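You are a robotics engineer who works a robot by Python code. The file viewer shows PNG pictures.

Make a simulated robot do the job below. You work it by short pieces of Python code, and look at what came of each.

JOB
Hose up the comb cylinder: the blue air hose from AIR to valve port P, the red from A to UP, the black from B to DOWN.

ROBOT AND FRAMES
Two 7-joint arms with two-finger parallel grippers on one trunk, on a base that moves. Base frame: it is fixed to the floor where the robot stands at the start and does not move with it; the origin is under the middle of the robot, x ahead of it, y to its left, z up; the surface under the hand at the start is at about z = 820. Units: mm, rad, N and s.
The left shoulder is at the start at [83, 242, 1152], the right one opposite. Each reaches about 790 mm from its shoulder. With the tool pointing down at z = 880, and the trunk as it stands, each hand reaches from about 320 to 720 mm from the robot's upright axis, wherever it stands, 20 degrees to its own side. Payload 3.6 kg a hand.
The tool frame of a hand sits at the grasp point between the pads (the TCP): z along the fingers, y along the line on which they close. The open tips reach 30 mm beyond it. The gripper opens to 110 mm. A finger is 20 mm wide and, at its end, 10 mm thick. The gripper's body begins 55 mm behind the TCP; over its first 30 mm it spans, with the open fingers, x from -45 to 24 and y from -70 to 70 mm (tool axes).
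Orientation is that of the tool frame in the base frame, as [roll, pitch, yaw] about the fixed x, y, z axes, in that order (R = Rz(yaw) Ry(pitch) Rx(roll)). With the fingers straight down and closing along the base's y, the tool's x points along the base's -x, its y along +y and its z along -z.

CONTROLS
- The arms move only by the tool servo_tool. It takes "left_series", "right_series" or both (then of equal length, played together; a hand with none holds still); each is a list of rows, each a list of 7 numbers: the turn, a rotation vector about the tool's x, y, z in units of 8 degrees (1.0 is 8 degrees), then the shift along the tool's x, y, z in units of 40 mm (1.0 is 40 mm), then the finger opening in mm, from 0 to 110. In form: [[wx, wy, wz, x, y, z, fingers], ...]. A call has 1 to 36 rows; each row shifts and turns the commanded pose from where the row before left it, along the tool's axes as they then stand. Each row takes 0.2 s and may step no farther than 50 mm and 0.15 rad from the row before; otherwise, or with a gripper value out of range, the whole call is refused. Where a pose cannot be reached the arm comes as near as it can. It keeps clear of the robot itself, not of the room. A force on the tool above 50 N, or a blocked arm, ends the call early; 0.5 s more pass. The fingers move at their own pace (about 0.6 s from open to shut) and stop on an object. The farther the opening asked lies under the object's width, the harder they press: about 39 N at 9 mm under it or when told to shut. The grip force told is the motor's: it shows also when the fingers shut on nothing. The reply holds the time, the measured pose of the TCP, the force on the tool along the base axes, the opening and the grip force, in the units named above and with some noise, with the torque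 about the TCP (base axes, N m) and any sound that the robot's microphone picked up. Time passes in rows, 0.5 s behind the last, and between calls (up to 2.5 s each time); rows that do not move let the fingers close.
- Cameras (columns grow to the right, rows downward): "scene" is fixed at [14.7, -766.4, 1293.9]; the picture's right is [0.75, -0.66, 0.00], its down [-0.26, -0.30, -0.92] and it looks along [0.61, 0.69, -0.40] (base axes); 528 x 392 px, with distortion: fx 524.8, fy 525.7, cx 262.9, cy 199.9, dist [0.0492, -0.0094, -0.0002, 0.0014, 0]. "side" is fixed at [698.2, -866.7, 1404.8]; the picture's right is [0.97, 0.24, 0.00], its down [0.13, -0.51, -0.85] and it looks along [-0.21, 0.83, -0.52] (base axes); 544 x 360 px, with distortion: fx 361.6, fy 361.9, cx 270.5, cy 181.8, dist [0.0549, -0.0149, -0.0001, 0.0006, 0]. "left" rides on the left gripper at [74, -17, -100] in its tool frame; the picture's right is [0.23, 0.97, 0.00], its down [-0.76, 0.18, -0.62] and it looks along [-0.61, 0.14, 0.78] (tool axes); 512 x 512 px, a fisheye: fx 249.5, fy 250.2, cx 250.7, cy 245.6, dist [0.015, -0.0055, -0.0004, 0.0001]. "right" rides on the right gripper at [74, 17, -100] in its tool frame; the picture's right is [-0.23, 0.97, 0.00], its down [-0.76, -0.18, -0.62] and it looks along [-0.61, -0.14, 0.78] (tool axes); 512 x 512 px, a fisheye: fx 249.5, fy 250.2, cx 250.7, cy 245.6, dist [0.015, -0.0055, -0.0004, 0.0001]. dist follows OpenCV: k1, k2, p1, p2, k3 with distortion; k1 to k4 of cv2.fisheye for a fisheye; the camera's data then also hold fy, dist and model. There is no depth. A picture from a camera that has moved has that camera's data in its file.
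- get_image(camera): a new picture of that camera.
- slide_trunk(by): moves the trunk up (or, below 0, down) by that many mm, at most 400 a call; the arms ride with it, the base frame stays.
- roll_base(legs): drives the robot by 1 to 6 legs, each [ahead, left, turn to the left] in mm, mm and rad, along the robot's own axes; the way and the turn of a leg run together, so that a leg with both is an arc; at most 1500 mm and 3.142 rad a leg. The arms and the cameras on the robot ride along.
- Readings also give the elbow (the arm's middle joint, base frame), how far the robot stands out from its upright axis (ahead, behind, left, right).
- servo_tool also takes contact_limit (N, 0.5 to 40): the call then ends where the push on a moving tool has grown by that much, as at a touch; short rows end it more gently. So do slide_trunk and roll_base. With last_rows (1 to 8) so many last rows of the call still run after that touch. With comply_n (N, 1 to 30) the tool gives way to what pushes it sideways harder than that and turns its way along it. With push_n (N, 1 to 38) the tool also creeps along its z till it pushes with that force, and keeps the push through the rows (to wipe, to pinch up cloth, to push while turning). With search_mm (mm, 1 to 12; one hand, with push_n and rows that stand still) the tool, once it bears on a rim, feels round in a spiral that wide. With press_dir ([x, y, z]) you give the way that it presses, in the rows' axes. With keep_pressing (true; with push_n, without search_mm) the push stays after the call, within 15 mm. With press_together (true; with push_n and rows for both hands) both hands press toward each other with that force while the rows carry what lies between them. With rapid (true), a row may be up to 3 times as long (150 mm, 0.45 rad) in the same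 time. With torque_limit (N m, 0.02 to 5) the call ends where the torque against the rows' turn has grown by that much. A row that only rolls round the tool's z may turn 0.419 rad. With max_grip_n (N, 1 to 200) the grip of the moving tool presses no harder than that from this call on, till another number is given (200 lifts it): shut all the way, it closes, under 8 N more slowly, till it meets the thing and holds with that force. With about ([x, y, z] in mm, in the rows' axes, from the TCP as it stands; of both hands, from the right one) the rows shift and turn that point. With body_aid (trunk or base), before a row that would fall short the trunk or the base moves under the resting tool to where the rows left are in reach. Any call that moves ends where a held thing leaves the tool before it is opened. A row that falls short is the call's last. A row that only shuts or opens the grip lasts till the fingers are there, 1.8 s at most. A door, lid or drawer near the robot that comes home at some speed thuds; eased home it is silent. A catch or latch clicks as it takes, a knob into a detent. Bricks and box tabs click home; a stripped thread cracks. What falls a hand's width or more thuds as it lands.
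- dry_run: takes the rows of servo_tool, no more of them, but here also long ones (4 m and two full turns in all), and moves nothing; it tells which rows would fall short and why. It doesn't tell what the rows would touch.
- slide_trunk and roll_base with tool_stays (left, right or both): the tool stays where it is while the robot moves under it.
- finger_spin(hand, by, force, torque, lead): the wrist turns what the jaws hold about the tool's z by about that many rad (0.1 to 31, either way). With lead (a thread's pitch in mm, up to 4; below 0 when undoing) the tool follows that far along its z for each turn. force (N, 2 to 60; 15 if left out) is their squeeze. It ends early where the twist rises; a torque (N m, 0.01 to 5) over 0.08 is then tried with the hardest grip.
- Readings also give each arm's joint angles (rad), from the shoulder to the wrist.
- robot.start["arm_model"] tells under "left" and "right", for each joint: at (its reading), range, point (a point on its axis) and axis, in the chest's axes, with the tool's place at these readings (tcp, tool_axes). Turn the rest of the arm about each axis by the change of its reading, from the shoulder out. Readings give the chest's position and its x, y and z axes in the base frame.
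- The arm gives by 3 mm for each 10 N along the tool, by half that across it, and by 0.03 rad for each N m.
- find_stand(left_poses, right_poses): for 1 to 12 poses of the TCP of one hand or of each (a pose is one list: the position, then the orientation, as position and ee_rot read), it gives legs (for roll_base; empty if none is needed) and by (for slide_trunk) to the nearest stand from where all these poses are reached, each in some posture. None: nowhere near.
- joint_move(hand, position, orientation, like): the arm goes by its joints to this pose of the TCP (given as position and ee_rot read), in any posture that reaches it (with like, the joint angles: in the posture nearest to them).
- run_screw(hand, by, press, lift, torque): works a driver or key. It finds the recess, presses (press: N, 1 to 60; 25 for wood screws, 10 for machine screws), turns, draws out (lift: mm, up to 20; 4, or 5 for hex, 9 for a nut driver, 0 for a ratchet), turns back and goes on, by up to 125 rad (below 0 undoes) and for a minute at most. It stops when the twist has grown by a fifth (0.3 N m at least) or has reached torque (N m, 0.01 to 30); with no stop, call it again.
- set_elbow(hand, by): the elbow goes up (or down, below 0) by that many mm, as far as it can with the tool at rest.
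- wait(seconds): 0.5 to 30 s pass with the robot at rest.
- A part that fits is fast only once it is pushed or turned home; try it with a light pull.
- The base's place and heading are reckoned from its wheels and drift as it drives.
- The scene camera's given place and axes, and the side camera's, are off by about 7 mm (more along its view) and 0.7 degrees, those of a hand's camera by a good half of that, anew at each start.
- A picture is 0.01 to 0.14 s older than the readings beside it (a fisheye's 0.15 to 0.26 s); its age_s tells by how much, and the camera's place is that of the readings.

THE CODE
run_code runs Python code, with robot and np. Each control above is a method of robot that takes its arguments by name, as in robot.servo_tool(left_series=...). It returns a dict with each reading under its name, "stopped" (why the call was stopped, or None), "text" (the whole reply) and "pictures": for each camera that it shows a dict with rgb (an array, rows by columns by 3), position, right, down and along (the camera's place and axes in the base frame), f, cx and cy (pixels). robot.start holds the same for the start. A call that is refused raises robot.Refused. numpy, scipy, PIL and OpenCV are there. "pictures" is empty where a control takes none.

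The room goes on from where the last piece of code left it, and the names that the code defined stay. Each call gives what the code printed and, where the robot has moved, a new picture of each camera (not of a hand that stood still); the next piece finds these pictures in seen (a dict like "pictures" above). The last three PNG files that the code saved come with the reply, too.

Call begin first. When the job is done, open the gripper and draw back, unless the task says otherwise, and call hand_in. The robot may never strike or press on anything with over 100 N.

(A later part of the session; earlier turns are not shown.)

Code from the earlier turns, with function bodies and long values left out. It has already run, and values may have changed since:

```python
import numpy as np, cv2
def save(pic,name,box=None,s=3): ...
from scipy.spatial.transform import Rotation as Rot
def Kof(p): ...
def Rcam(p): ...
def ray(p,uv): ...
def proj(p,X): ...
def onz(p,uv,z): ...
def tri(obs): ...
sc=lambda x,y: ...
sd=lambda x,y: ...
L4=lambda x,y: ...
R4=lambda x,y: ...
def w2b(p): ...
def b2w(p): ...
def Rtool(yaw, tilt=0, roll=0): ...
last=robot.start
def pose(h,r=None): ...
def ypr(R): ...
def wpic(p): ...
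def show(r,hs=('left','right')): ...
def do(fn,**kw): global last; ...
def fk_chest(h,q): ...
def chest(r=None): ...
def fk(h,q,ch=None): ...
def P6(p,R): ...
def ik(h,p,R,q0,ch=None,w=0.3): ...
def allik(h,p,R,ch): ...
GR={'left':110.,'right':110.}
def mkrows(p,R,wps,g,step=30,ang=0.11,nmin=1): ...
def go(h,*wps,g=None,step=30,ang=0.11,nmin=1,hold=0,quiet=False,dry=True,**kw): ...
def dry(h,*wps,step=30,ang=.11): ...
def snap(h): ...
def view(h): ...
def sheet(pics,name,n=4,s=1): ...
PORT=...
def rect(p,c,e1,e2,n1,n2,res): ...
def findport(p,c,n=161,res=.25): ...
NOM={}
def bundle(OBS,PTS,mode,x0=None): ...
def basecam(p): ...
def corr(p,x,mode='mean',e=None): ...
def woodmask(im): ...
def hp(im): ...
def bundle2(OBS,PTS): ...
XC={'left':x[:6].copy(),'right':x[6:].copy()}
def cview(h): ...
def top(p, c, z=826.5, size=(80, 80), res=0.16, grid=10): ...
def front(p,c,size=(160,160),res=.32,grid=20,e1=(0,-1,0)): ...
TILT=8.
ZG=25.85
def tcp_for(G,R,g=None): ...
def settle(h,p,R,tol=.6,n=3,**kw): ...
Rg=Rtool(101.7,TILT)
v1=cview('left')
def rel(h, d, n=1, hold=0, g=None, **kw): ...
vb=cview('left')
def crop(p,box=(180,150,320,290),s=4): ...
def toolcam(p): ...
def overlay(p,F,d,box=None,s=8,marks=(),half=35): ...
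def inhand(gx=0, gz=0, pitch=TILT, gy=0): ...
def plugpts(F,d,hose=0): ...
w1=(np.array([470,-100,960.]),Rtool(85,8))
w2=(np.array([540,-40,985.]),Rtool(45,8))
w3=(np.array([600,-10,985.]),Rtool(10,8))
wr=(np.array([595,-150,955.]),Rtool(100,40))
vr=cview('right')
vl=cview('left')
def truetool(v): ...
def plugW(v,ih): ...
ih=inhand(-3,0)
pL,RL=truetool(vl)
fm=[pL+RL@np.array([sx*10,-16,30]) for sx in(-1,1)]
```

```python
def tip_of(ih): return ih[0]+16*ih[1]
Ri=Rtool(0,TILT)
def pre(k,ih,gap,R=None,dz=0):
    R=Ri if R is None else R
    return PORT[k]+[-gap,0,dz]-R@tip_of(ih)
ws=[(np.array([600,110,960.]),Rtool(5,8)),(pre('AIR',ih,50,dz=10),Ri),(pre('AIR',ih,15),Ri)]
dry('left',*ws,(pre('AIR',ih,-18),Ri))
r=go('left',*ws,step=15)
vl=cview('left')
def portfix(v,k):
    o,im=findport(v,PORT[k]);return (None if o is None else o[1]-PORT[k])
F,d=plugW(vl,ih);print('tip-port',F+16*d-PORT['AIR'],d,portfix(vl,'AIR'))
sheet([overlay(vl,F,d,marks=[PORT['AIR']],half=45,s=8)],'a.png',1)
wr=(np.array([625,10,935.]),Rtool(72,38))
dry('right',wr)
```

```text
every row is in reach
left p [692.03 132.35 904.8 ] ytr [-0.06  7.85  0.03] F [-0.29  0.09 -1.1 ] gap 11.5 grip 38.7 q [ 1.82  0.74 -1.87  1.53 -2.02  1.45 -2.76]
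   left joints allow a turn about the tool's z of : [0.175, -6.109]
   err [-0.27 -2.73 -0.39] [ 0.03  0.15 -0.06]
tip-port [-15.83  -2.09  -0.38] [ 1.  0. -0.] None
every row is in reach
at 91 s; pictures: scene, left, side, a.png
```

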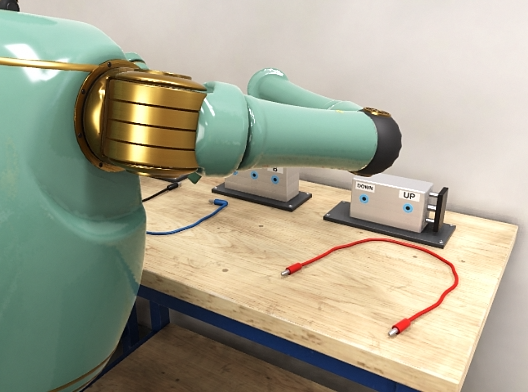

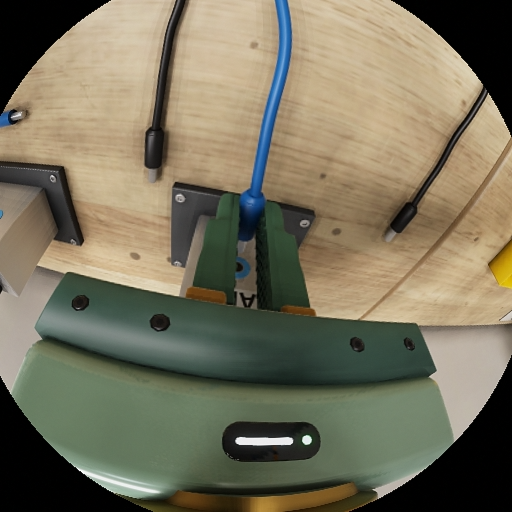

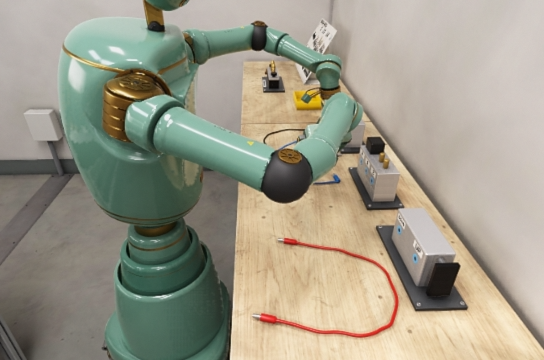

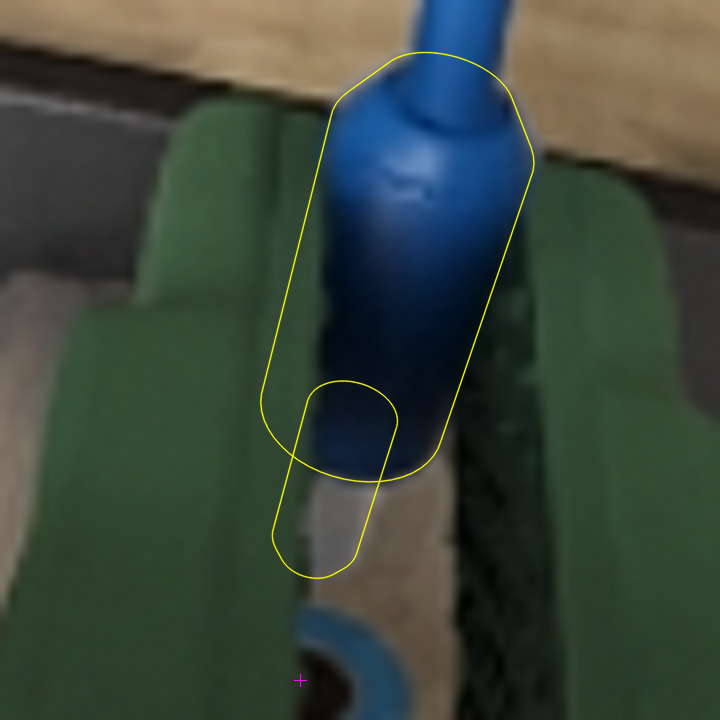

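```python
rel('left',[10.5,2.3,0.4],n=3)
r=go('right',wr,step=20)
vr=cview('right');vl=cview('left')
F,d=plugW(vl,ih);print('tip-port',F+16*d-PORT['AIR'],d,portfix(vr,'AIR'))
sheet([overlay(vl,F,d,marks=[PORT['AIR']],half=45,s=8),overlay(vr,F,d,marks=[PORT['AIR']],half=45,s=8)],'a.png',2)
```

```text
left tcp [701.6 135.6 906.9] G [705.13 135.61 881.29] [-0.    7.85  0.02] F [-0.07  0.12  0.5 ] gap 11.5 38.9 None {}
right p [624.9    7.84 935.7 ] ytr [72.2  38.04  0.16] F [-0.34 -0.42 -0.1 ] gap 110.2 grip 0.0 q [ 1.55  0.14 -1.53  1.51  1.58 -1.06  0.42]
   right joints allow a turn about the tool's z of : [2.443, -3.316]
   err [-0.1  -2.16  0.7 ] [0.09 0.14 0.2 ]
tip-port [-6.16  0.05  1.45] [ 1.  0. -0.] None
at 95 s; pictures: scene, right, left, side, a.png
```

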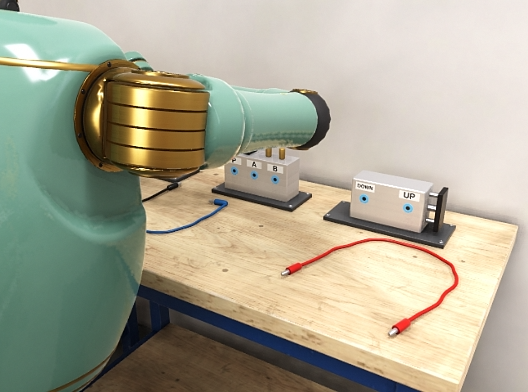

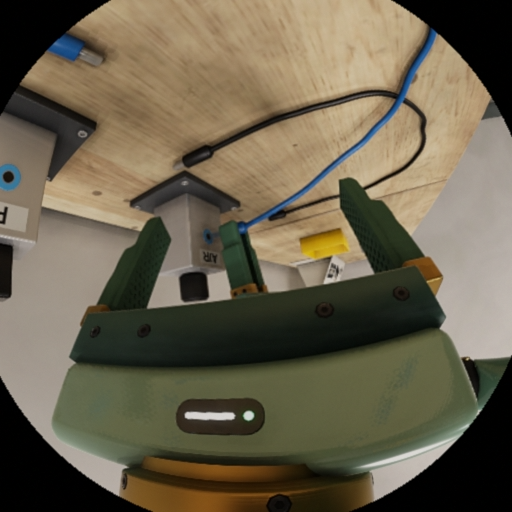

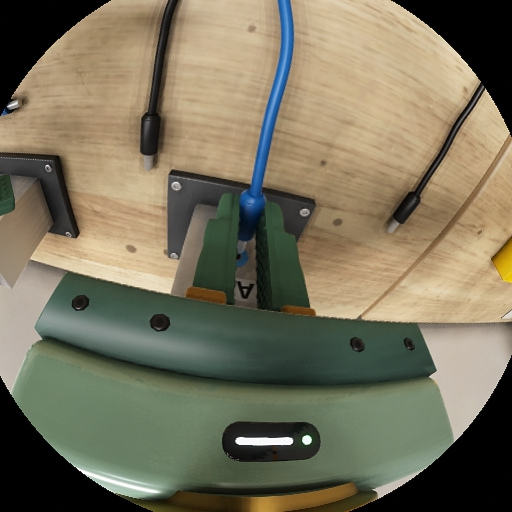

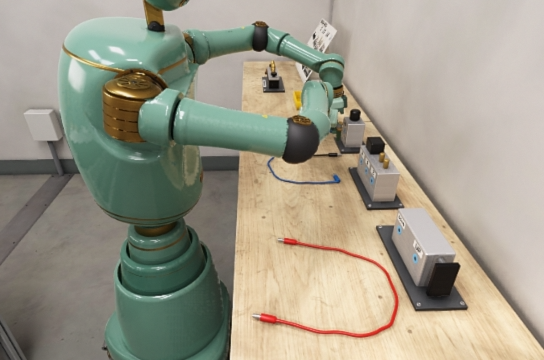

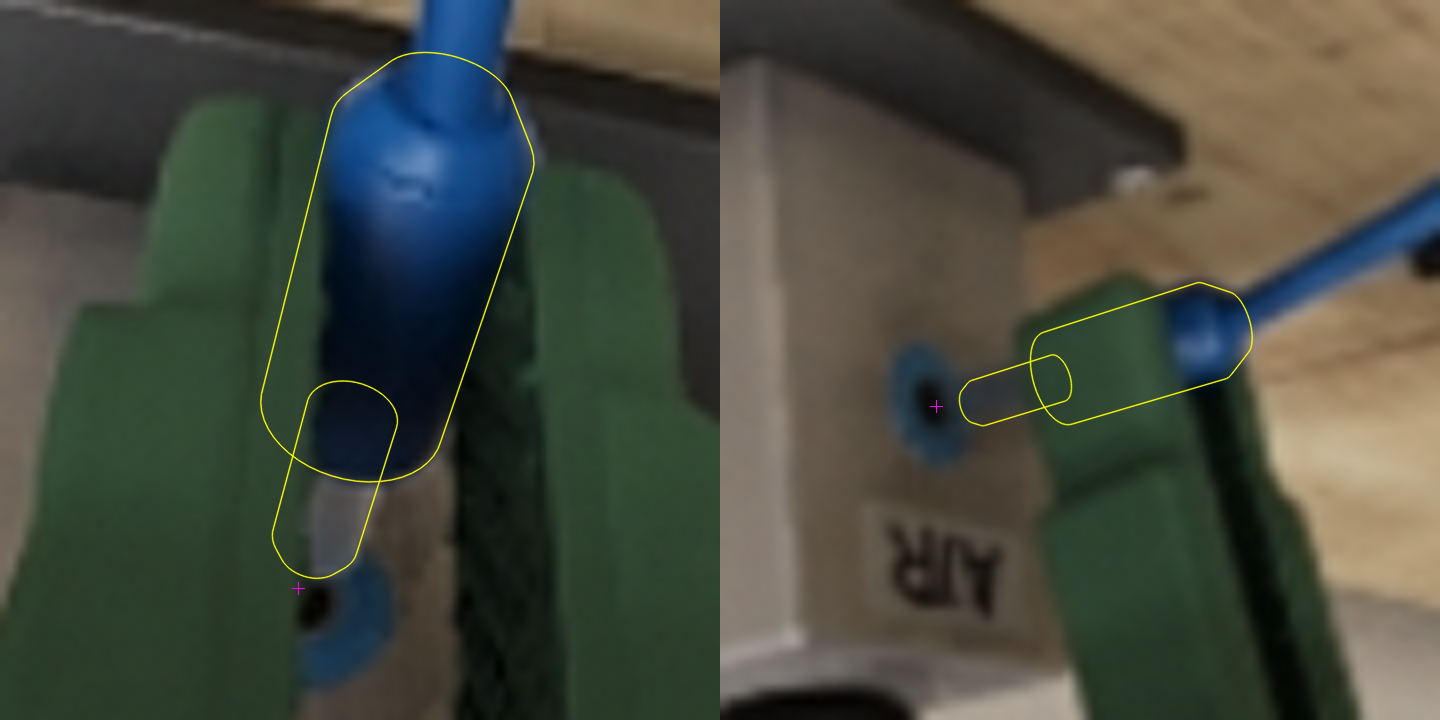

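```python
rel('left',[2,0.2,-1.2],n=2,hold=2)
def tipnow(h,ih,k):
    p,R=pose(h);return p+R@tip_of(ih)-PORT[k]
print(tipnow('left',ih,'AIR'))
r=rel('left',[16,0,0],n=16,contact_limit=5)
print(tipnow('left',ih,'AIR'));print(r['text'])
vr=cview('right');vl=cview('left')
F,d=plugW(vl,ih);print('tip-port',F+16*d-PORT['AIR'],last['left_mean force'])
sheet([overlay(vl,F,d,marks=[PORT['AIR']],half=45,s=8),overlay(vr,F,d,marks=[PORT['AIR']],half=45,s=8)],'a.png',2)
```

```text
left tcp [703.54 137.83 904.1 ] G [707.04 137.79 878.49] [-0.02  7.79 -0.09] F [-0.22 -0.36 -0.31] gap 11.5 38.7 None {}
[-3.86  2.69 -1.21]
left tcp [715.55 135.72 904.8 ] G [719.16 135.73 879.2 ] [-0.12  8.02  0.03] F [ 2.26 -1.84  0.  ] gap 11.5 39.2 stopped in row 12 (left hand): the force on the tool changed by as much as was asked; the commanded pose now lies on the row's line, as far along as the tool got {}
[ 8.25  0.59 -0.38]
clock: 98.9
left_position: [644.6, 339.0, 904.8]
left_ee_rot: [3.141, 0.14, -2.847]
left_contact_force: [2.7, -1.1, 0.0]
left_moment: [-0.02, -0.1, -0.04]
left_finger_gap: 11.5
left_grip_force: 39.2
left_joint angles: [1.808, 0.688, -1.866, 1.405, -1.99, 1.443, -2.833]
left_elbow: [349.1, 412.2, 1161.0]
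right_position: [595.4, 190.1, 935.6]
right_ee_rot: [3.138, 0.664, -1.584]
right_contact_force: [-0.8, 0.7, 0.1]
right_moment: [0.0, 0.01, -0.01]
right_finger_gap: 110.2
right_grip_force: 0.0
right_joint angles: [1.55, 0.14, -1.534, 1.51, 1.58, -1.061, 0.421]
right_elbow: [594.2, -216.7, 1095.0]
left joints allow a turn about the tool's z of: [0.175, -6.283]
trunk travel left (down, up): [-270.0, 493.0]
robot x, y, heading: [145.0, -85.1, 0.298]
stands out: [639.0, 278.0, 492.0, 313.0]
chest position: [205.5, -67.6, 1156.6]
chest axes: [[0.9411, 0.2885, -0.1766], [-0.2931, 0.9561, 0.0001], [0.1688, 0.0516, 0.9843]]
stopped in row 12 (left hand): the force on the tool changed by as much as was asked; the commanded pose now lies on the row's line, as far along as the tool got
tip-port [ 7.05  0.59 -0.52] [2.83, -0.51, -1.01]
at 100 s; pictures: scene, left, side, a.png
```

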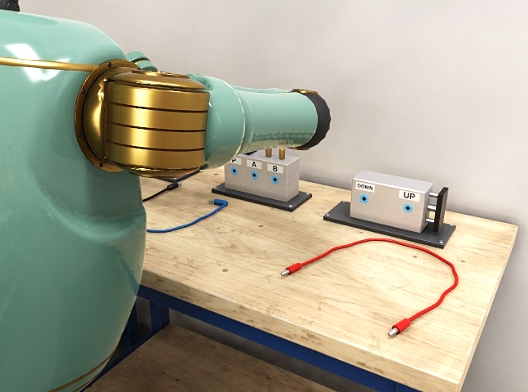

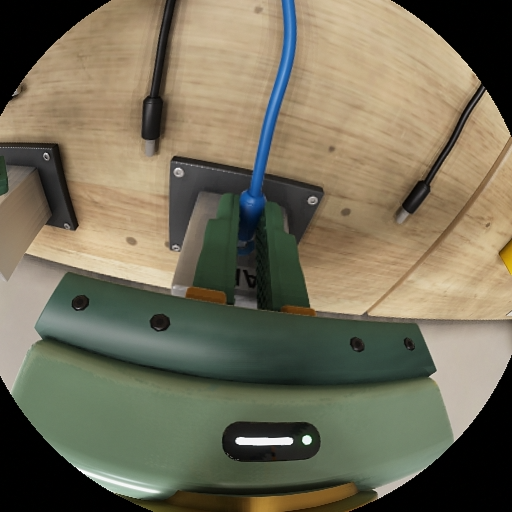

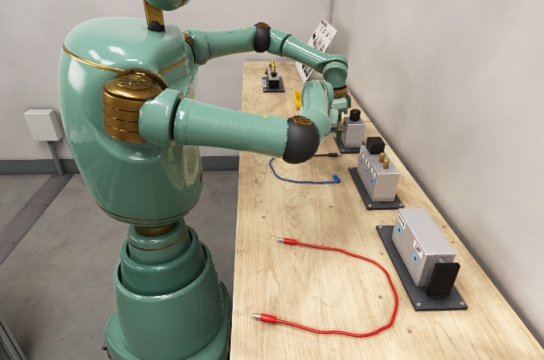

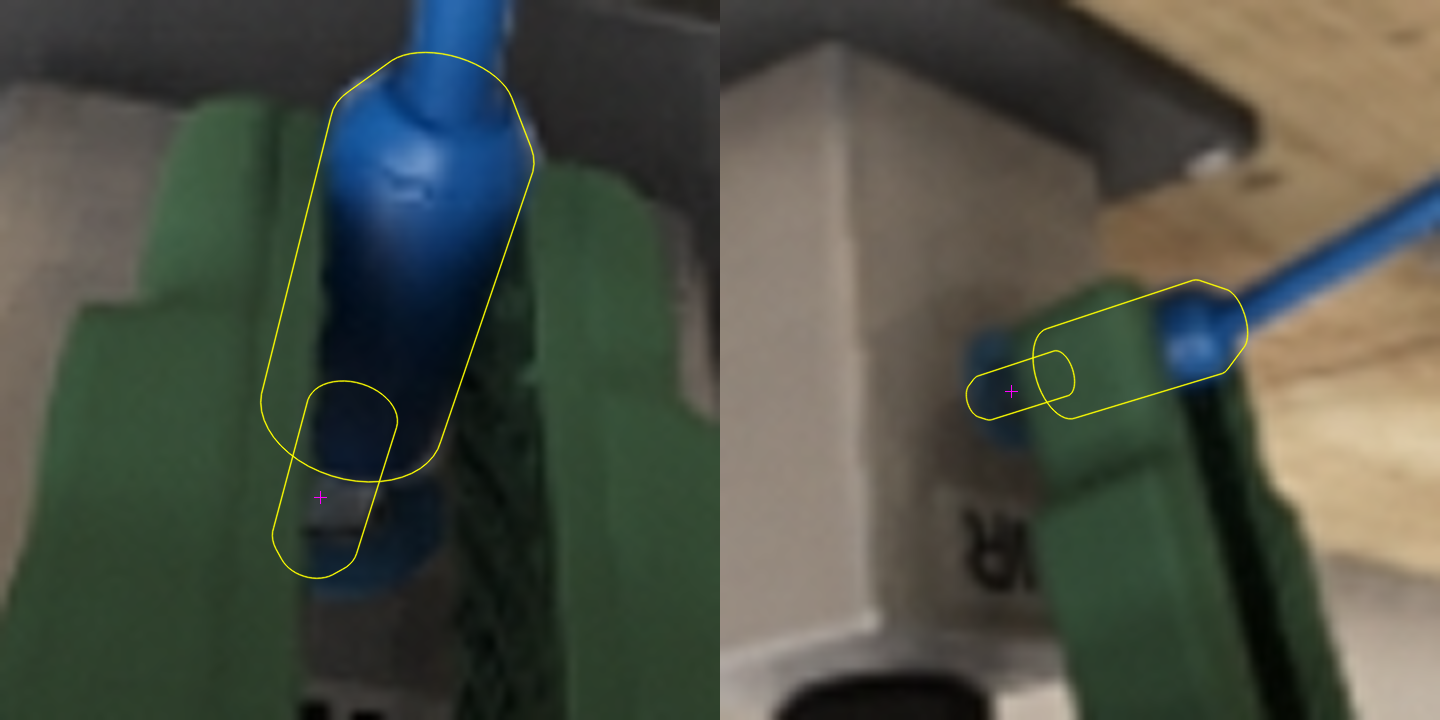

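```python
def step(h,d,ih,k,n=1,**kw):
    p,R=pose(h);row=[0,0,0]+list(R.T@np.array(d,float)/n/40)+[GR[h]]
    r=do(robot.servo_tool,**{h+'_series':[row]*n+[[0]*6+[GR[h]]]*3},**kw)
    F=b2w(r.get(h+'_mean force',r[h+'_contact_force']))
    known=set(robot.start)|{h+'_mean force','left_mean force','right_mean force'}
    ex={k_:r[k_] for k_ in r if k_ not in known and 'joints allow' not in k_}
    print('tip',tipnow(h,ih,k),'F',F,'M',b2w(r[h+'_moment']),'gap',r[h+'_finger_gap'],r['stopped'] or '',ex or '')
    return r,F,ex
for i in range(10):
    r,F,ex=step('left',[1.5,0,0],ih,'AIR',n=2)
    if F[0]<-20 or r['stopped'] or ex: break
print(r['text'])
vr=cview('right');vl=cview('left')
F,d=plugW(vl,ih);print('tip-port',F+16*d-PORT['AIR'],last['left_mean force'])
sheet([overlay(vl,F,d,marks=[PORT['AIR']],half=45,s=8),overlay(vr,F,d,marks=[PORT['AIR']],half=45,s=8)],'a.png',2)
```

```text
tip [ 8.21  0.5  -0.44] F [-0.02 -2.63  1.5 ] M [-0.07 -0.04 -0.09] gap 11.5  
tip [ 8.29  0.56 -0.41] F [-2.03 -3.83  1.52] M [-0.13 -0.03 -0.11] gap 11.5  
tip [ 8.12 -0.3  -0.51] F [-4.08 -4.44  1.4 ] M [-0.08  0.04 -0.08] gap 11.5  
tip [10.26 -0.09 -0.04] F [-4.28 -2.63  1.8 ] M [-0.08  0.02 -0.06] gap 11.5  
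tip [10.02 -0.03 -0.7 ] F [-6.48 -3.61  2.12] M [-0.09  0.05 -0.09] gap 11.5  
tip [ 9.17  0.55 -0.27] F [-8.67 -2.25  3.48] M [-0.03  0.08 -0.08] gap 11.5  
tip [12.01  0.63 -0.3 ] F [-10.93  -2.05   2.29] M [-0.06  0.19 -0.06] gap 11.5  
tip [12.13  0.64 -0.3 ] F [-11.33  -2.43   2.47] M [-0.09  0.19 -0.06] gap 11.5  
tip [11.42 -0.77  0.63] F [-15.26  -2.74   3.95] M [-0.1   0.2  -0.03] gap 11.5  
tip [14.47  1.39  0.33] F [-11.63  -1.84   1.7 ] M [-0.03  0.23 -0.07] gap 11.5  
clock: 110.9
left_position: [650.6, 341.7, 905.9]
left_ee_rot: [-3.14, 0.128, -2.846]
left_contact_force: [-11.3, -4.8, 2.0]
left_mean force: [-10.58, -5.16, 1.7]
left_moment: [-0.1, 0.21, -0.07]
left_finger_gap: 11.5
left_grip_force: 39.0
left_joint angles: [1.803, 0.653, -1.864, 1.333, -1.965, 1.456, -2.88]
left_elbow: [353.7, 406.5, 1160.6]
right_position: [593.8, 189.5, 936.9]
right_ee_rot: [3.14, 0.666, -1.583]
right_contact_force: [0.1, 0.3, -0.1]
right_mean force: [0.26, -0.3, 0.13]
right_moment: [0.02, 0.02, -0.01]
right_finger_gap: 110.2
right_grip_force: 0.0
right_joint angles: [1.55, 0.14, -1.534, 1.51, 1.58, -1.061, 0.421]
right_elbow: [593.4, -216.2, 1094.0]
left joints allow a turn about the tool's z of: [0.175, -6.283]
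trunk travel left (down, up): [-270.0, 493.0]
robot x, y, heading: [145.0, -85.1, 0.3]
stands out: [648.0, 278.0, 483.0, 313.0]
chest position: [204.1, -67.7, 1157.2]
chest axes: [[0.9413, 0.2888, -0.175], [-0.2933, 0.956, 0.0001], [0.1674, 0.0512, 0.9846]]
tip-port [14.14  1.05  0.36] [-10.57, -4.69, 1.94]
at 112 s; pictures: scene, left, side, a.png
```

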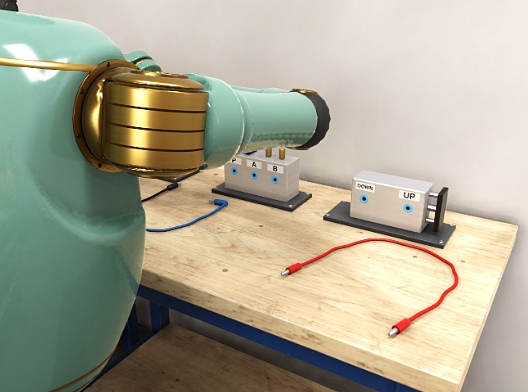

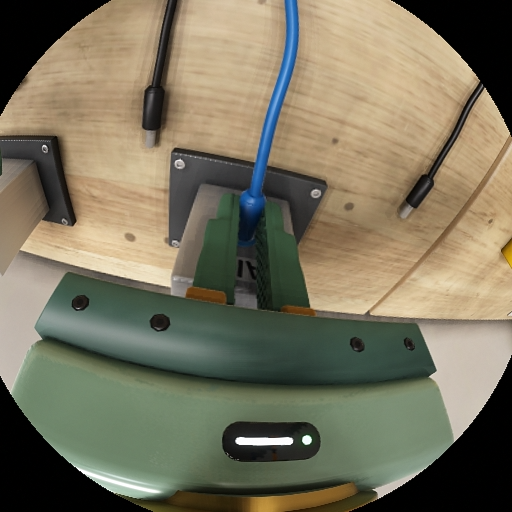

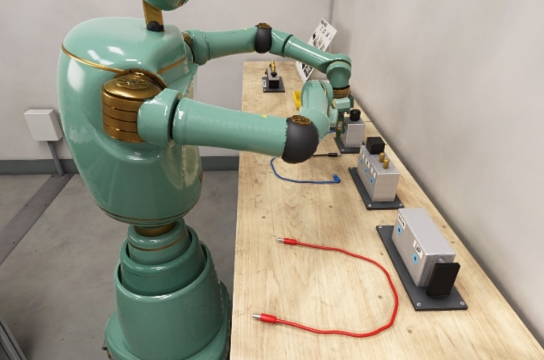

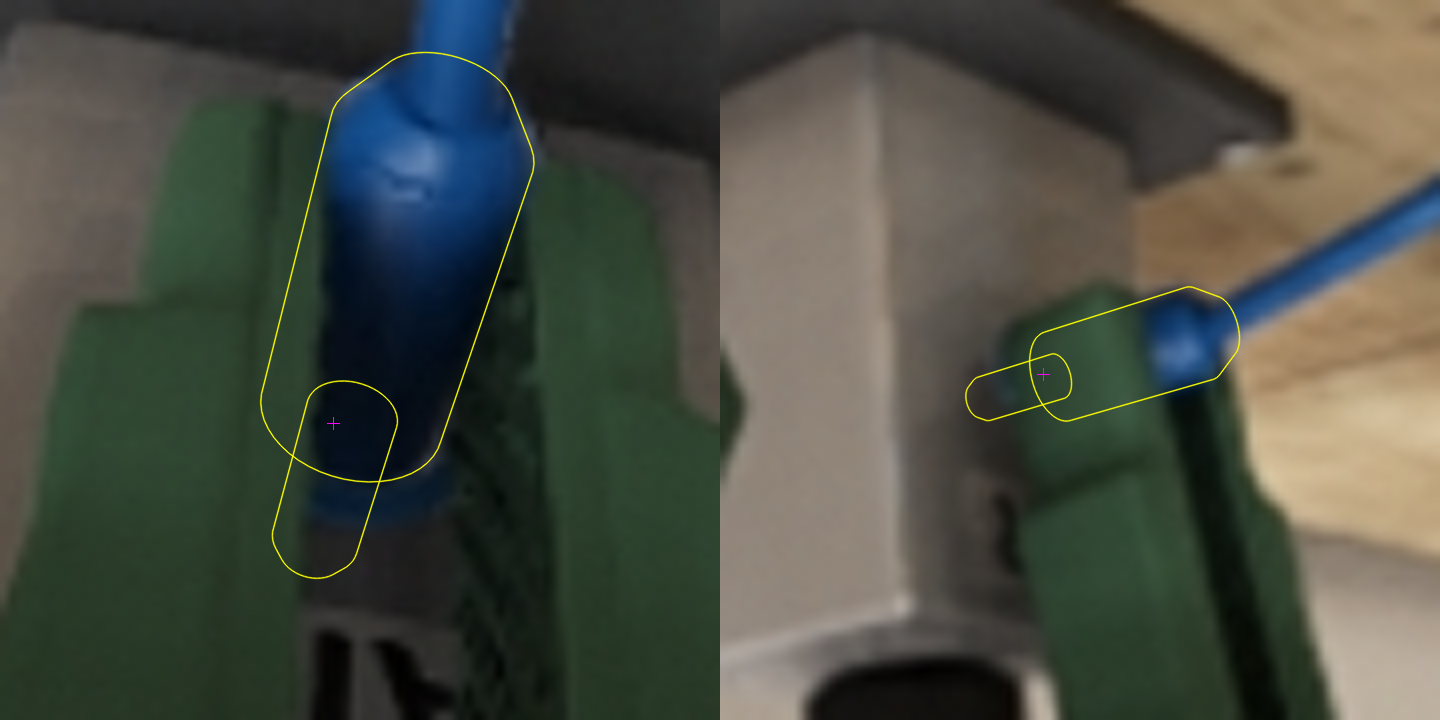

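```python
F=np.zeros(3)
for i in range(9):
    r,F,ex=step('left',[1.5,np.clip(F[1]*.12,-.5,.5),np.clip(F[2]*.12,-.5,.5)],ih,'AIR',n=2)
    if F[0]<-24 or r['stopped'] or ex: break
print([l for l in r['text'].split('\n') if ':' not in l or 'sound' in l or 'click' in l])
vr=cview('right');vl=cview('left')
F,d=plugW(vl,ih);print('tip-port',F+16*d-PORT['AIR'],last['left_mean force'])
sheet([overlay(vl,F,d,marks=[PORT['AIR']],half=45,s=8),overlay(vr,F,d,marks=[PORT['AIR']],half=45,s=8)],'a.png',2)
```

```text
tip [15.84 -0.25 -1.37] F [-13.29   0.07   4.17] M [-0.01  0.2  -0.02] gap 11.5  {'heard': 'snap'}
[]
tip-port [15.84 -0.06 -1.14] [-12.74, -3.91, 4.15]
at 114 s; pictures: scene, side, a.png
```

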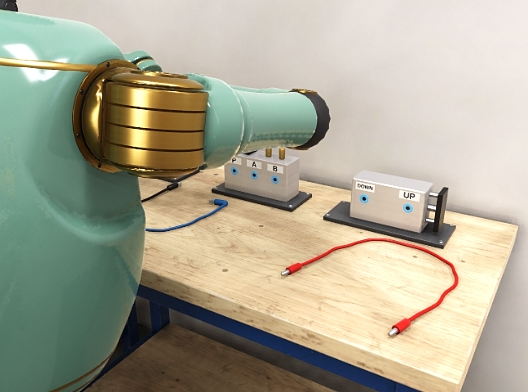

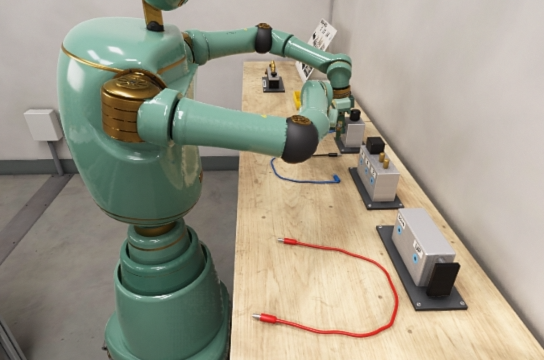

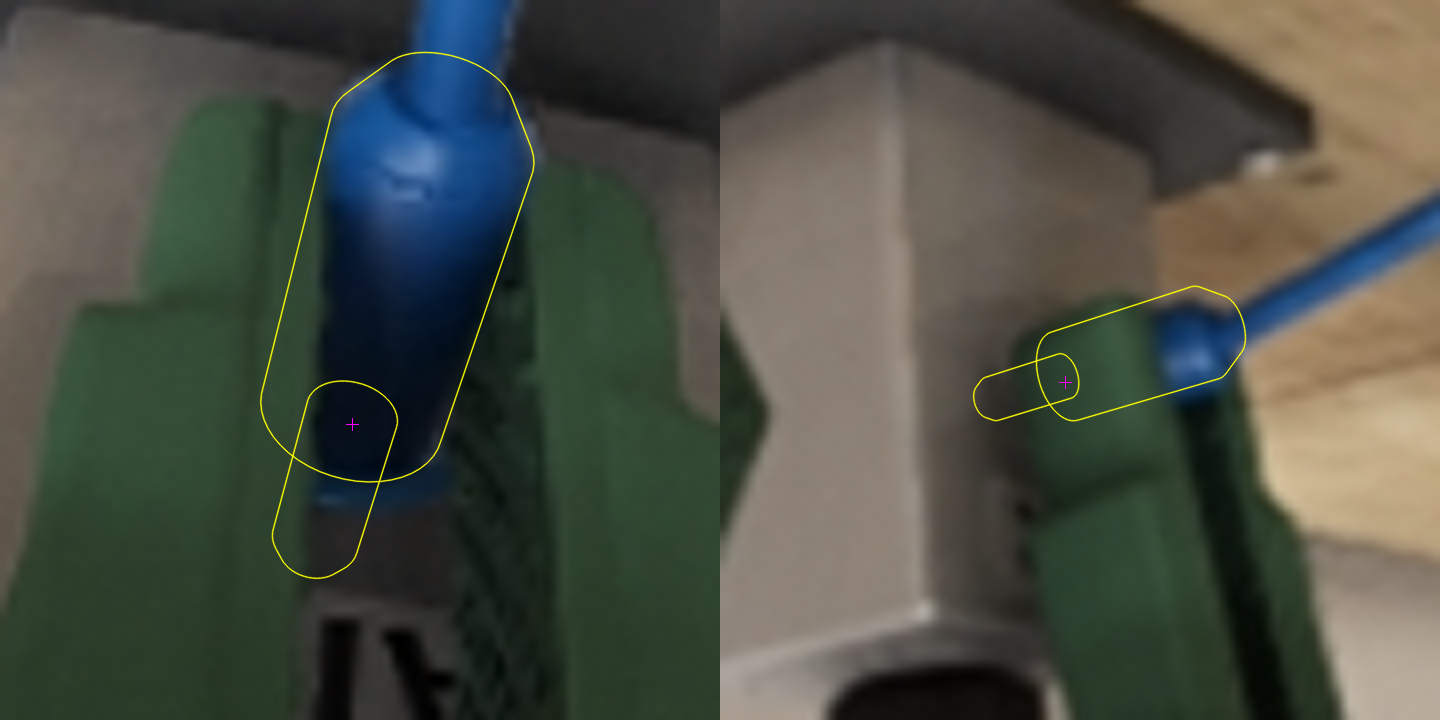

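```python
for i in range(3):
    r,F,ex=step('left',[1.5,0,.3],ih,'AIR',n=2)
    if F[0]<-19: break
print('pull')
for i in range(14):
    r,F,ex=step('left',[-2,0,np.clip(F[2]*.1,-.4,.4)],ih,'AIR',n=2)
    if F[0]>7 or r['stopped'] or ex: break
```

```text
tip [15.97 -0.22 -1.27] F [-13.82  -1.82   1.9 ] M [-0.05  0.21  0.  ] gap 11.5  
tip [15.88 -0.18 -1.42] F [-19.91  -2.07   0.55] M [-0.06  0.31 -0.04] gap 11.5  
pull
tip [15.96 -0.22 -1.29] F [-18.1   -1.17   2.13] M [-0.02  0.26 -0.03] gap 11.5  
tip [15.92 -0.28 -1.27] F [-10.14  -0.58   1.83] M [-0.01  0.18 -0.03] gap 11.5  
tip [15.93 -0.35 -1.27] F [-5.14 -3.27 -0.69] M [-0.07  0.15 -0.06] gap 11.5  
tip [15.91 -0.23 -1.27] F [-0.   -2.81 -1.17] M [-0.06  0.04 -0.05] gap 11.5  
tip [15.95 -0.27 -1.18] F [ 5.04 -3.57 -1.67] M [-0.09 -0.06 -0.09] gap 11.5  
tip [15.43  0.51  0.05] F [10.56 -3.13 -1.86] M [-0.08 -0.22 -0.06] gap 11.5
at 123 s; pictures: scene, side
```

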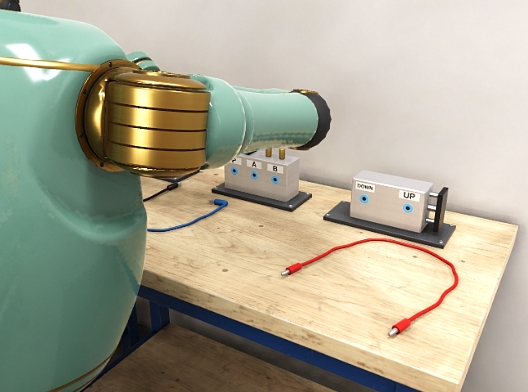

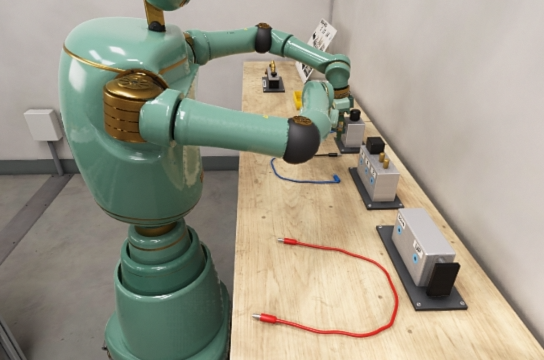

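```python
r,F,ex=step('left',[3.2,-.4,-.2],ih,'AIR',n=2)
rel('left',[0,0,0],g=34,hold=3)
rel('left',[-10,0,6],n=2,contact_limit=6)
rel('left',[-20,0,60],n=5)
vr=cview('right');vl=cview('left')
Fp=PORT['AIR'];dp=np.array([1.,0,0])
sheet([overlay(vl,Fp,dp,half=45,s=8),overlay(vr,Fp,dp,half=45,s=8)],'a.png',2)
```

```text
tip [15.41  0.51 -0.05] F [ 3.82 -3.79  0.41] M [-0.07 -0.09 -0.08] gap 11.5  
left tcp [722.34 136.05 905.3 ] G [726.02 135.87 879.71] [-0.63  8.19 -0.32] F [-0.08 -0.57 -0.18] gap 33.6 0.0 None {}
left tcp [712.38 135.96 911.5 ] G [715.99 136.01 885.9 ] [0.12 8.02 0.09] F [1.26 0.35 0.6 ] gap 33.6 0.0 None {}
left tcp [692.07 135.9  972.2 ] G [695.73 135.94 946.61] [0.12 8.14 0.09] F [ 1.45  0.29 -0.3 ] gap 33.6 0.0 None {}
at 129 s; pictures: scene, left, side, a.png
```

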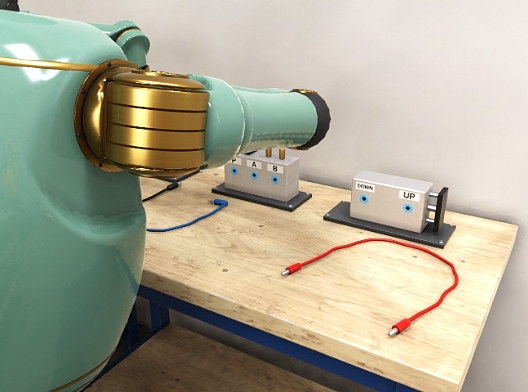

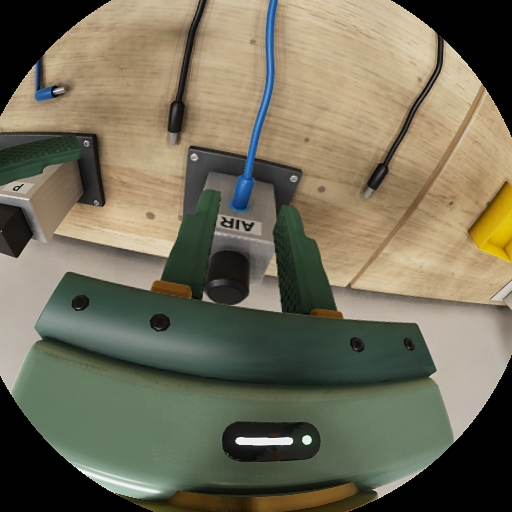

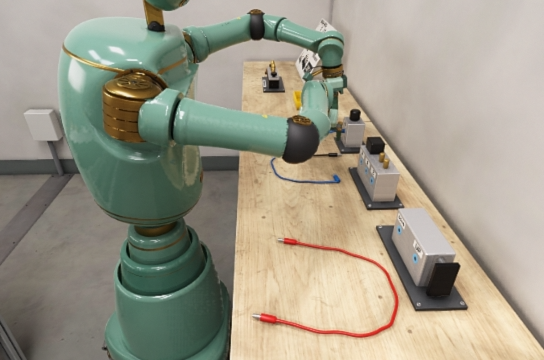

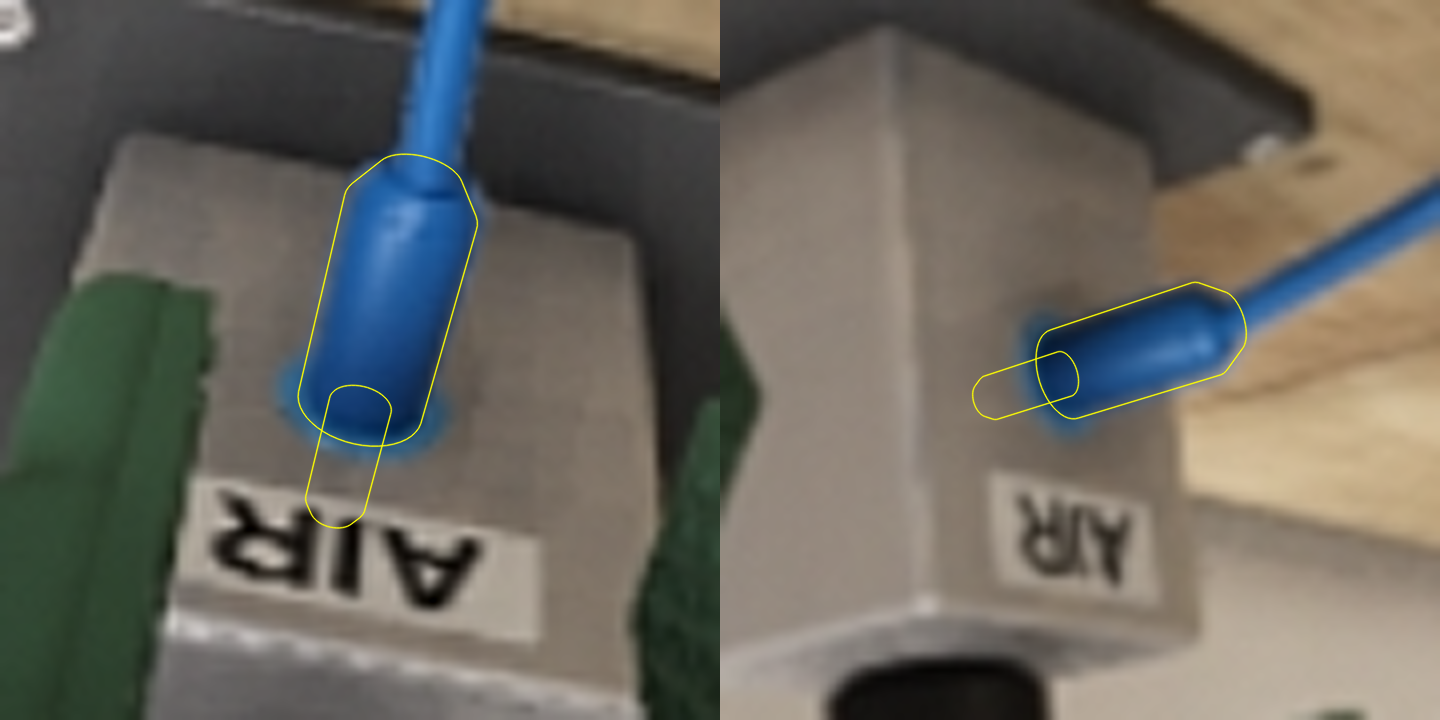

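```python
r=go('right',((590,-120,990),Rtool(80,30)),((560,-380,1020),Rtool(80,20)),quiet=True)
w=(np.array([660,-95,975.]),Rtool(70,8))
dry('left',((640,80,1000),Rtool(20,8)),w)
r=go('left',((640,80,1000),Rtool(20,8)),w,g=60)
vl=cview('left')
sheet([top(vl,(660,-100),size=(120,120),res=.16)],'a.png',1)
```

```text
every row is in reach
left p [660.39 -94.61 973.3 ] ytr [69.76  7.91 -0.15] F [ 0.24 -0.6   0.8 ] gap 59.4 grip 0.2 q [ 1.88  0.13 -1.75  1.3  -2.1   1.88 -1.37]
   left joints allow a turn about the tool's z of : [1.745, -4.712]
   err [ 0.39  0.39 -1.7 ] [-0.14 -0.11 -0.24]
at 136 s; pictures: scene, right, left, side, a.png
```

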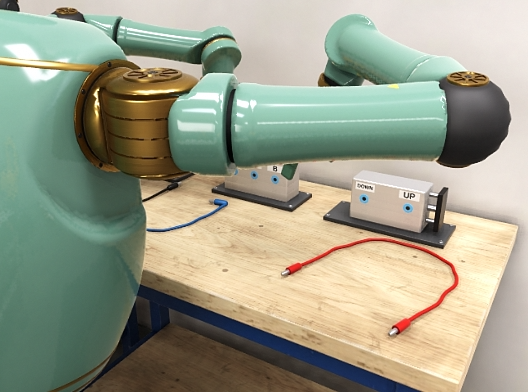

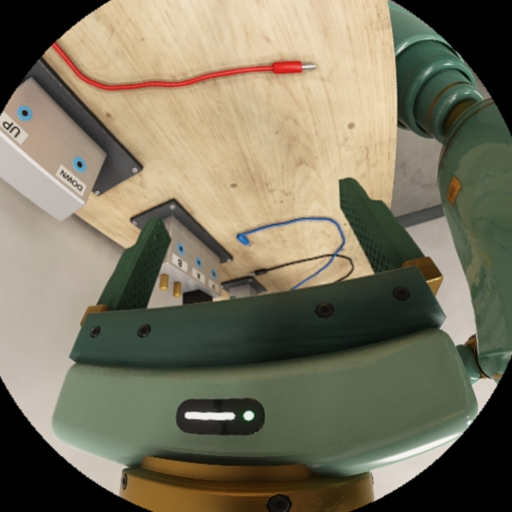

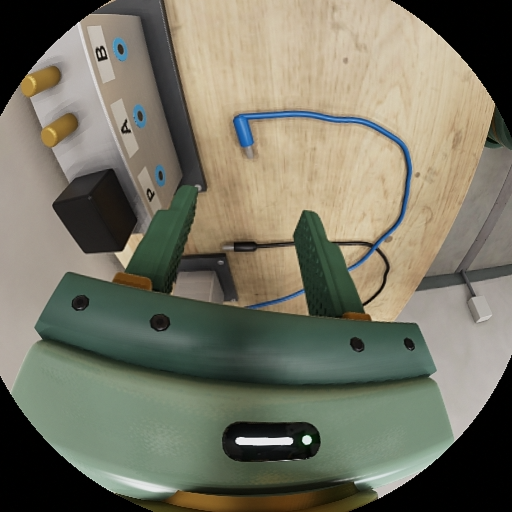

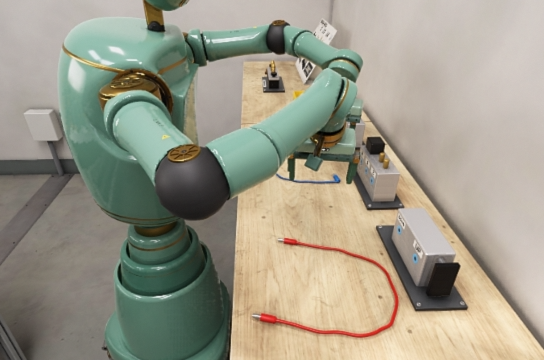

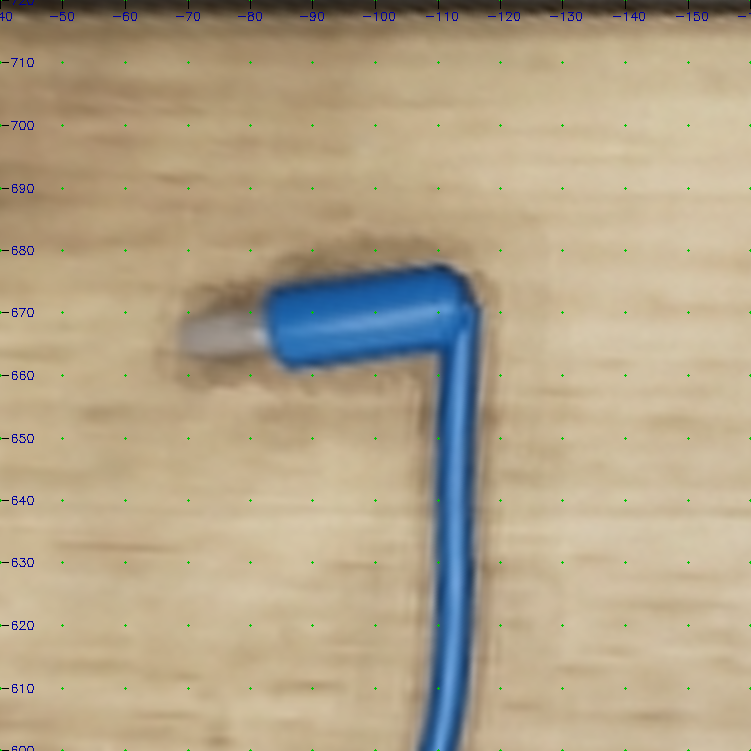

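```python
Rg=Rtool(-2,2);G=np.array([622,-112.5,826.])
go('left',((630,-105,960),Rtool(10,4)),(tcp_for(G+[0,0,25],Rg),Rg),g=30,step=20)
vl=cview('left')
sheet([top(vl,(625,-105),z=823,size=(120,120),res=.16)],'a.png',1)
```

```text
left p [ 622.22 -113.79  877.5 ] ytr [-2.19  2.01 -0.09] F [-0.98 -0.12  0.7 ] gap 29.7 grip 0.0 q [ 1.74  0.18 -1.83  1.46 -2.04  1.54 -2.34]
   left joints allow a turn about the tool's z of : [0.698, -5.76]
   err [ 1.12 -1.32  0.67] [-0.09 -0.   -0.19]
at 140 s; pictures: scene, left, side, a.png
```

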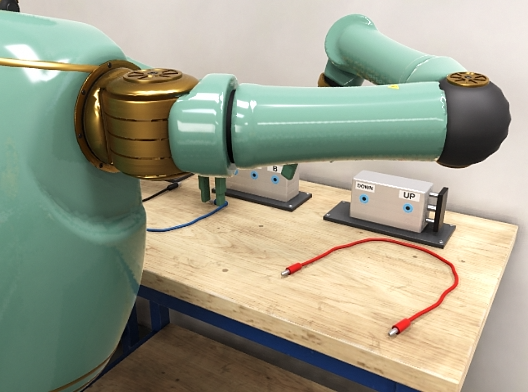

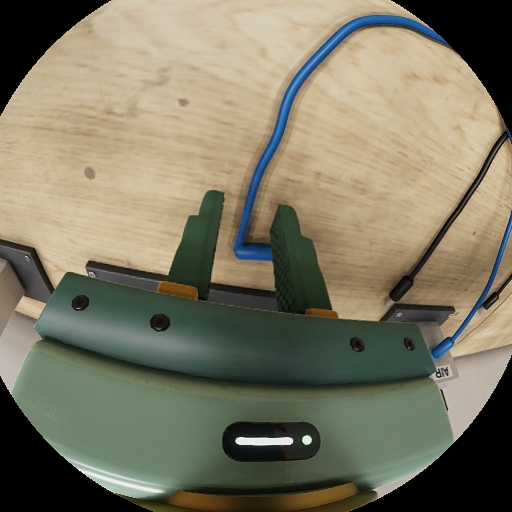

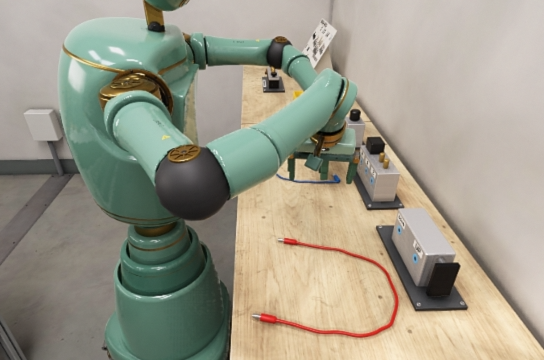

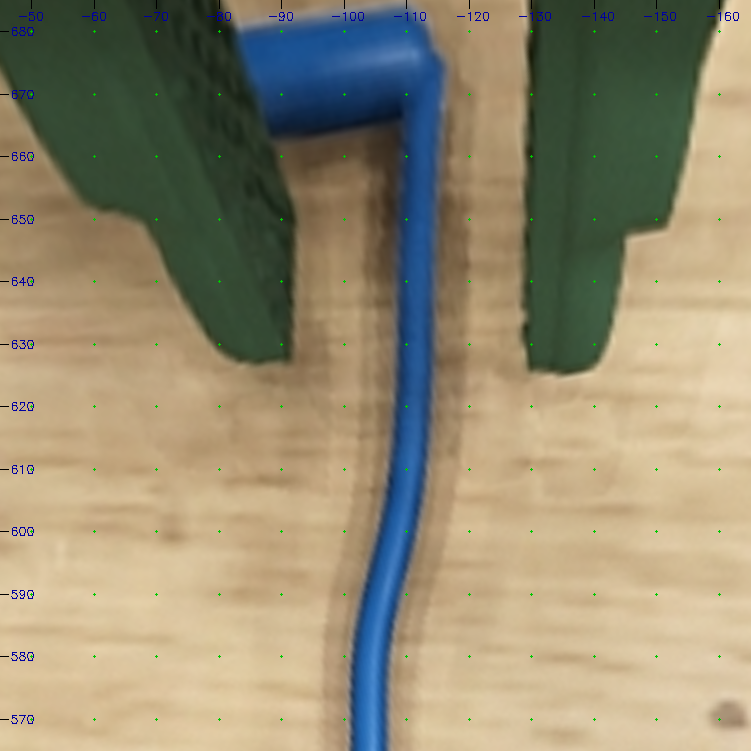

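```python
ZB=820.
def lowest(h):
    p,R=pose(h);return min((p+R@[sx*10,sy*(GR[h]/2+10),30])[2] for sx in(-1,1) for sy in(-1,1))
def touchdown(h,up=.9):
    dz=lowest(h)-ZB
    if dz>8: rel(h,[0,0,-(dz-5)],n=int(dz/4)+1,contact_limit=5)
    r=rel(h,[0,0,-(lowest(h)-ZB+4)],n=12,contact_limit=2.5)
    print('lowest at touch',lowest(h))
    r=rel(h,[0,0,up],hold=3)
    return r
rel('left',[2,2,0])
touchdown('left')
rel('left',[0,0,0],g=0,hold=6,max_grip_n=12)
```

```text
left tcp [ 623.85 -110.84  877.2 ] G [ 624.76 -110.91  851.37] [-2.07  2.01 -0.09] F [ 0.66  0.11 -0.2 ] gap 29.7 0.1 None {}
left tcp [ 624.97 -111.29  855.6 ] G [ 625.87 -111.36  829.77] [-2.07  2.01 -0.09] F [ 0.49  0.58 -1.1 ] gap 29.7 0.1 None {}
left tcp [ 624.53 -110.    851.3 ] G [ 625.41 -110.02  825.46] [-1.95  1.95  0.03] F [-1.13  0.76  1.5 ] gap 29.7 0.0 stopped in row 9 (left hand): the force on the tool changed by as much as was asked; the commanded pose now lies on the row's line, as far along as the tool got {}
lowest at touch 820.9626013221953
left tcp [ 624.51 -110.41  851.9 ] G [ 625.41 -110.51  826.07] [-1.96  2.01 -0.15] F [ 0.19  0.13 -0.04] gap 29.7 0.1 None {}
left tcp [ 624.06 -108.81  851.4 ] G [ 624.85 -108.88  825.56] [-2.01  1.78 -0.09] F [ 0.17  0.06 -0.13] gap 5.4 13.1 None {}
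at 149 s; pictures: scene, left, side
```

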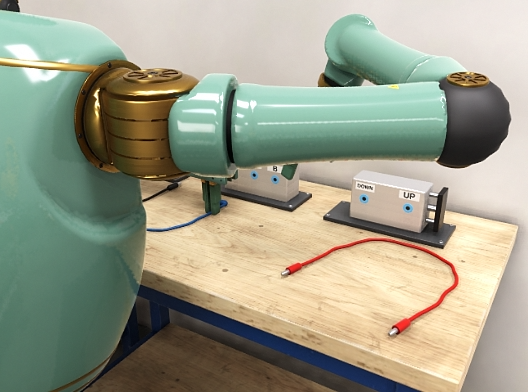

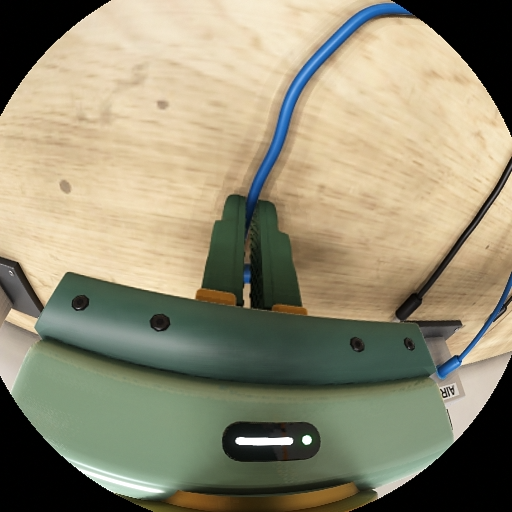

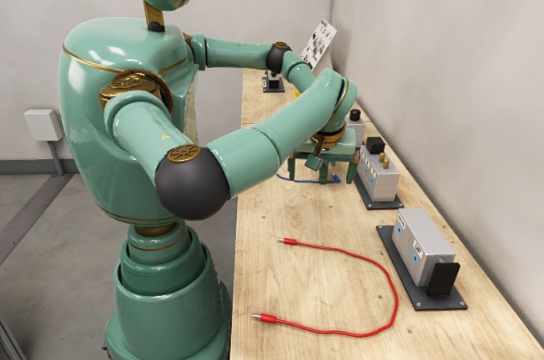

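```python
rel('left',[-3,0,6],n=2)
rel('left',[-55,-10,0],n=10,contact_limit=6)
rel('left',[0,0,-3],n=2,contact_limit=4)
rel('left',[0,0,0],g=24,hold=3,max_grip_n=200)
rel('left',[0,0,30],n=3)
rel('left',[50,0,50],n=4,g=70)
vl=cview('left')
sheet([top(vl,(615,-110),size=(120,120),res=.16)],'a.png',1)
```

```text
left tcp [ 621.73 -109.25  857.1 ] G [ 622.52 -109.34  831.26] [-2.02  1.78 -0.15] F [ 0.25  0.13 -0.3 ] gap 5.4 12.0 None {}
left tcp [ 564.18 -121.67  858.3 ] G [ 564.98 -121.74  832.46] [-2.01  1.78 -0.09] F [-0.68 -0.52  0.8 ] gap 5.4 13.2 None {}
left tcp [ 565.63 -121.38  856.5 ] G [ 566.43 -121.45  830.66] [-2.01  1.78 -0.09] F [-0.88 -0.15 -0.4 ] gap 5.4 12.1 None {}
left tcp [ 563.53 -119.69  855.7 ] G [ 564.44 -119.63  829.87] [-2.    2.01  0.21] F [ 0.07  0.15 -0.04] gap 23.5 0.0 None {}
left tcp [ 566.66 -119.71  883.9 ] G [ 567.65 -119.6   858.07] [-2.06  2.18  0.32] F [0.65 0.43 0.5 ] gap 23.5 0.0 None {}
left tcp [ 614.29 -120.57  932.8 ] G [ 615.2  -120.46  906.97] [-2.06  2.01  0.32] F [ 0.27 -0.82 -0.5 ] gap 70.1 0.1 None {}
at 157 s; pictures: scene, left, side, a.png
```

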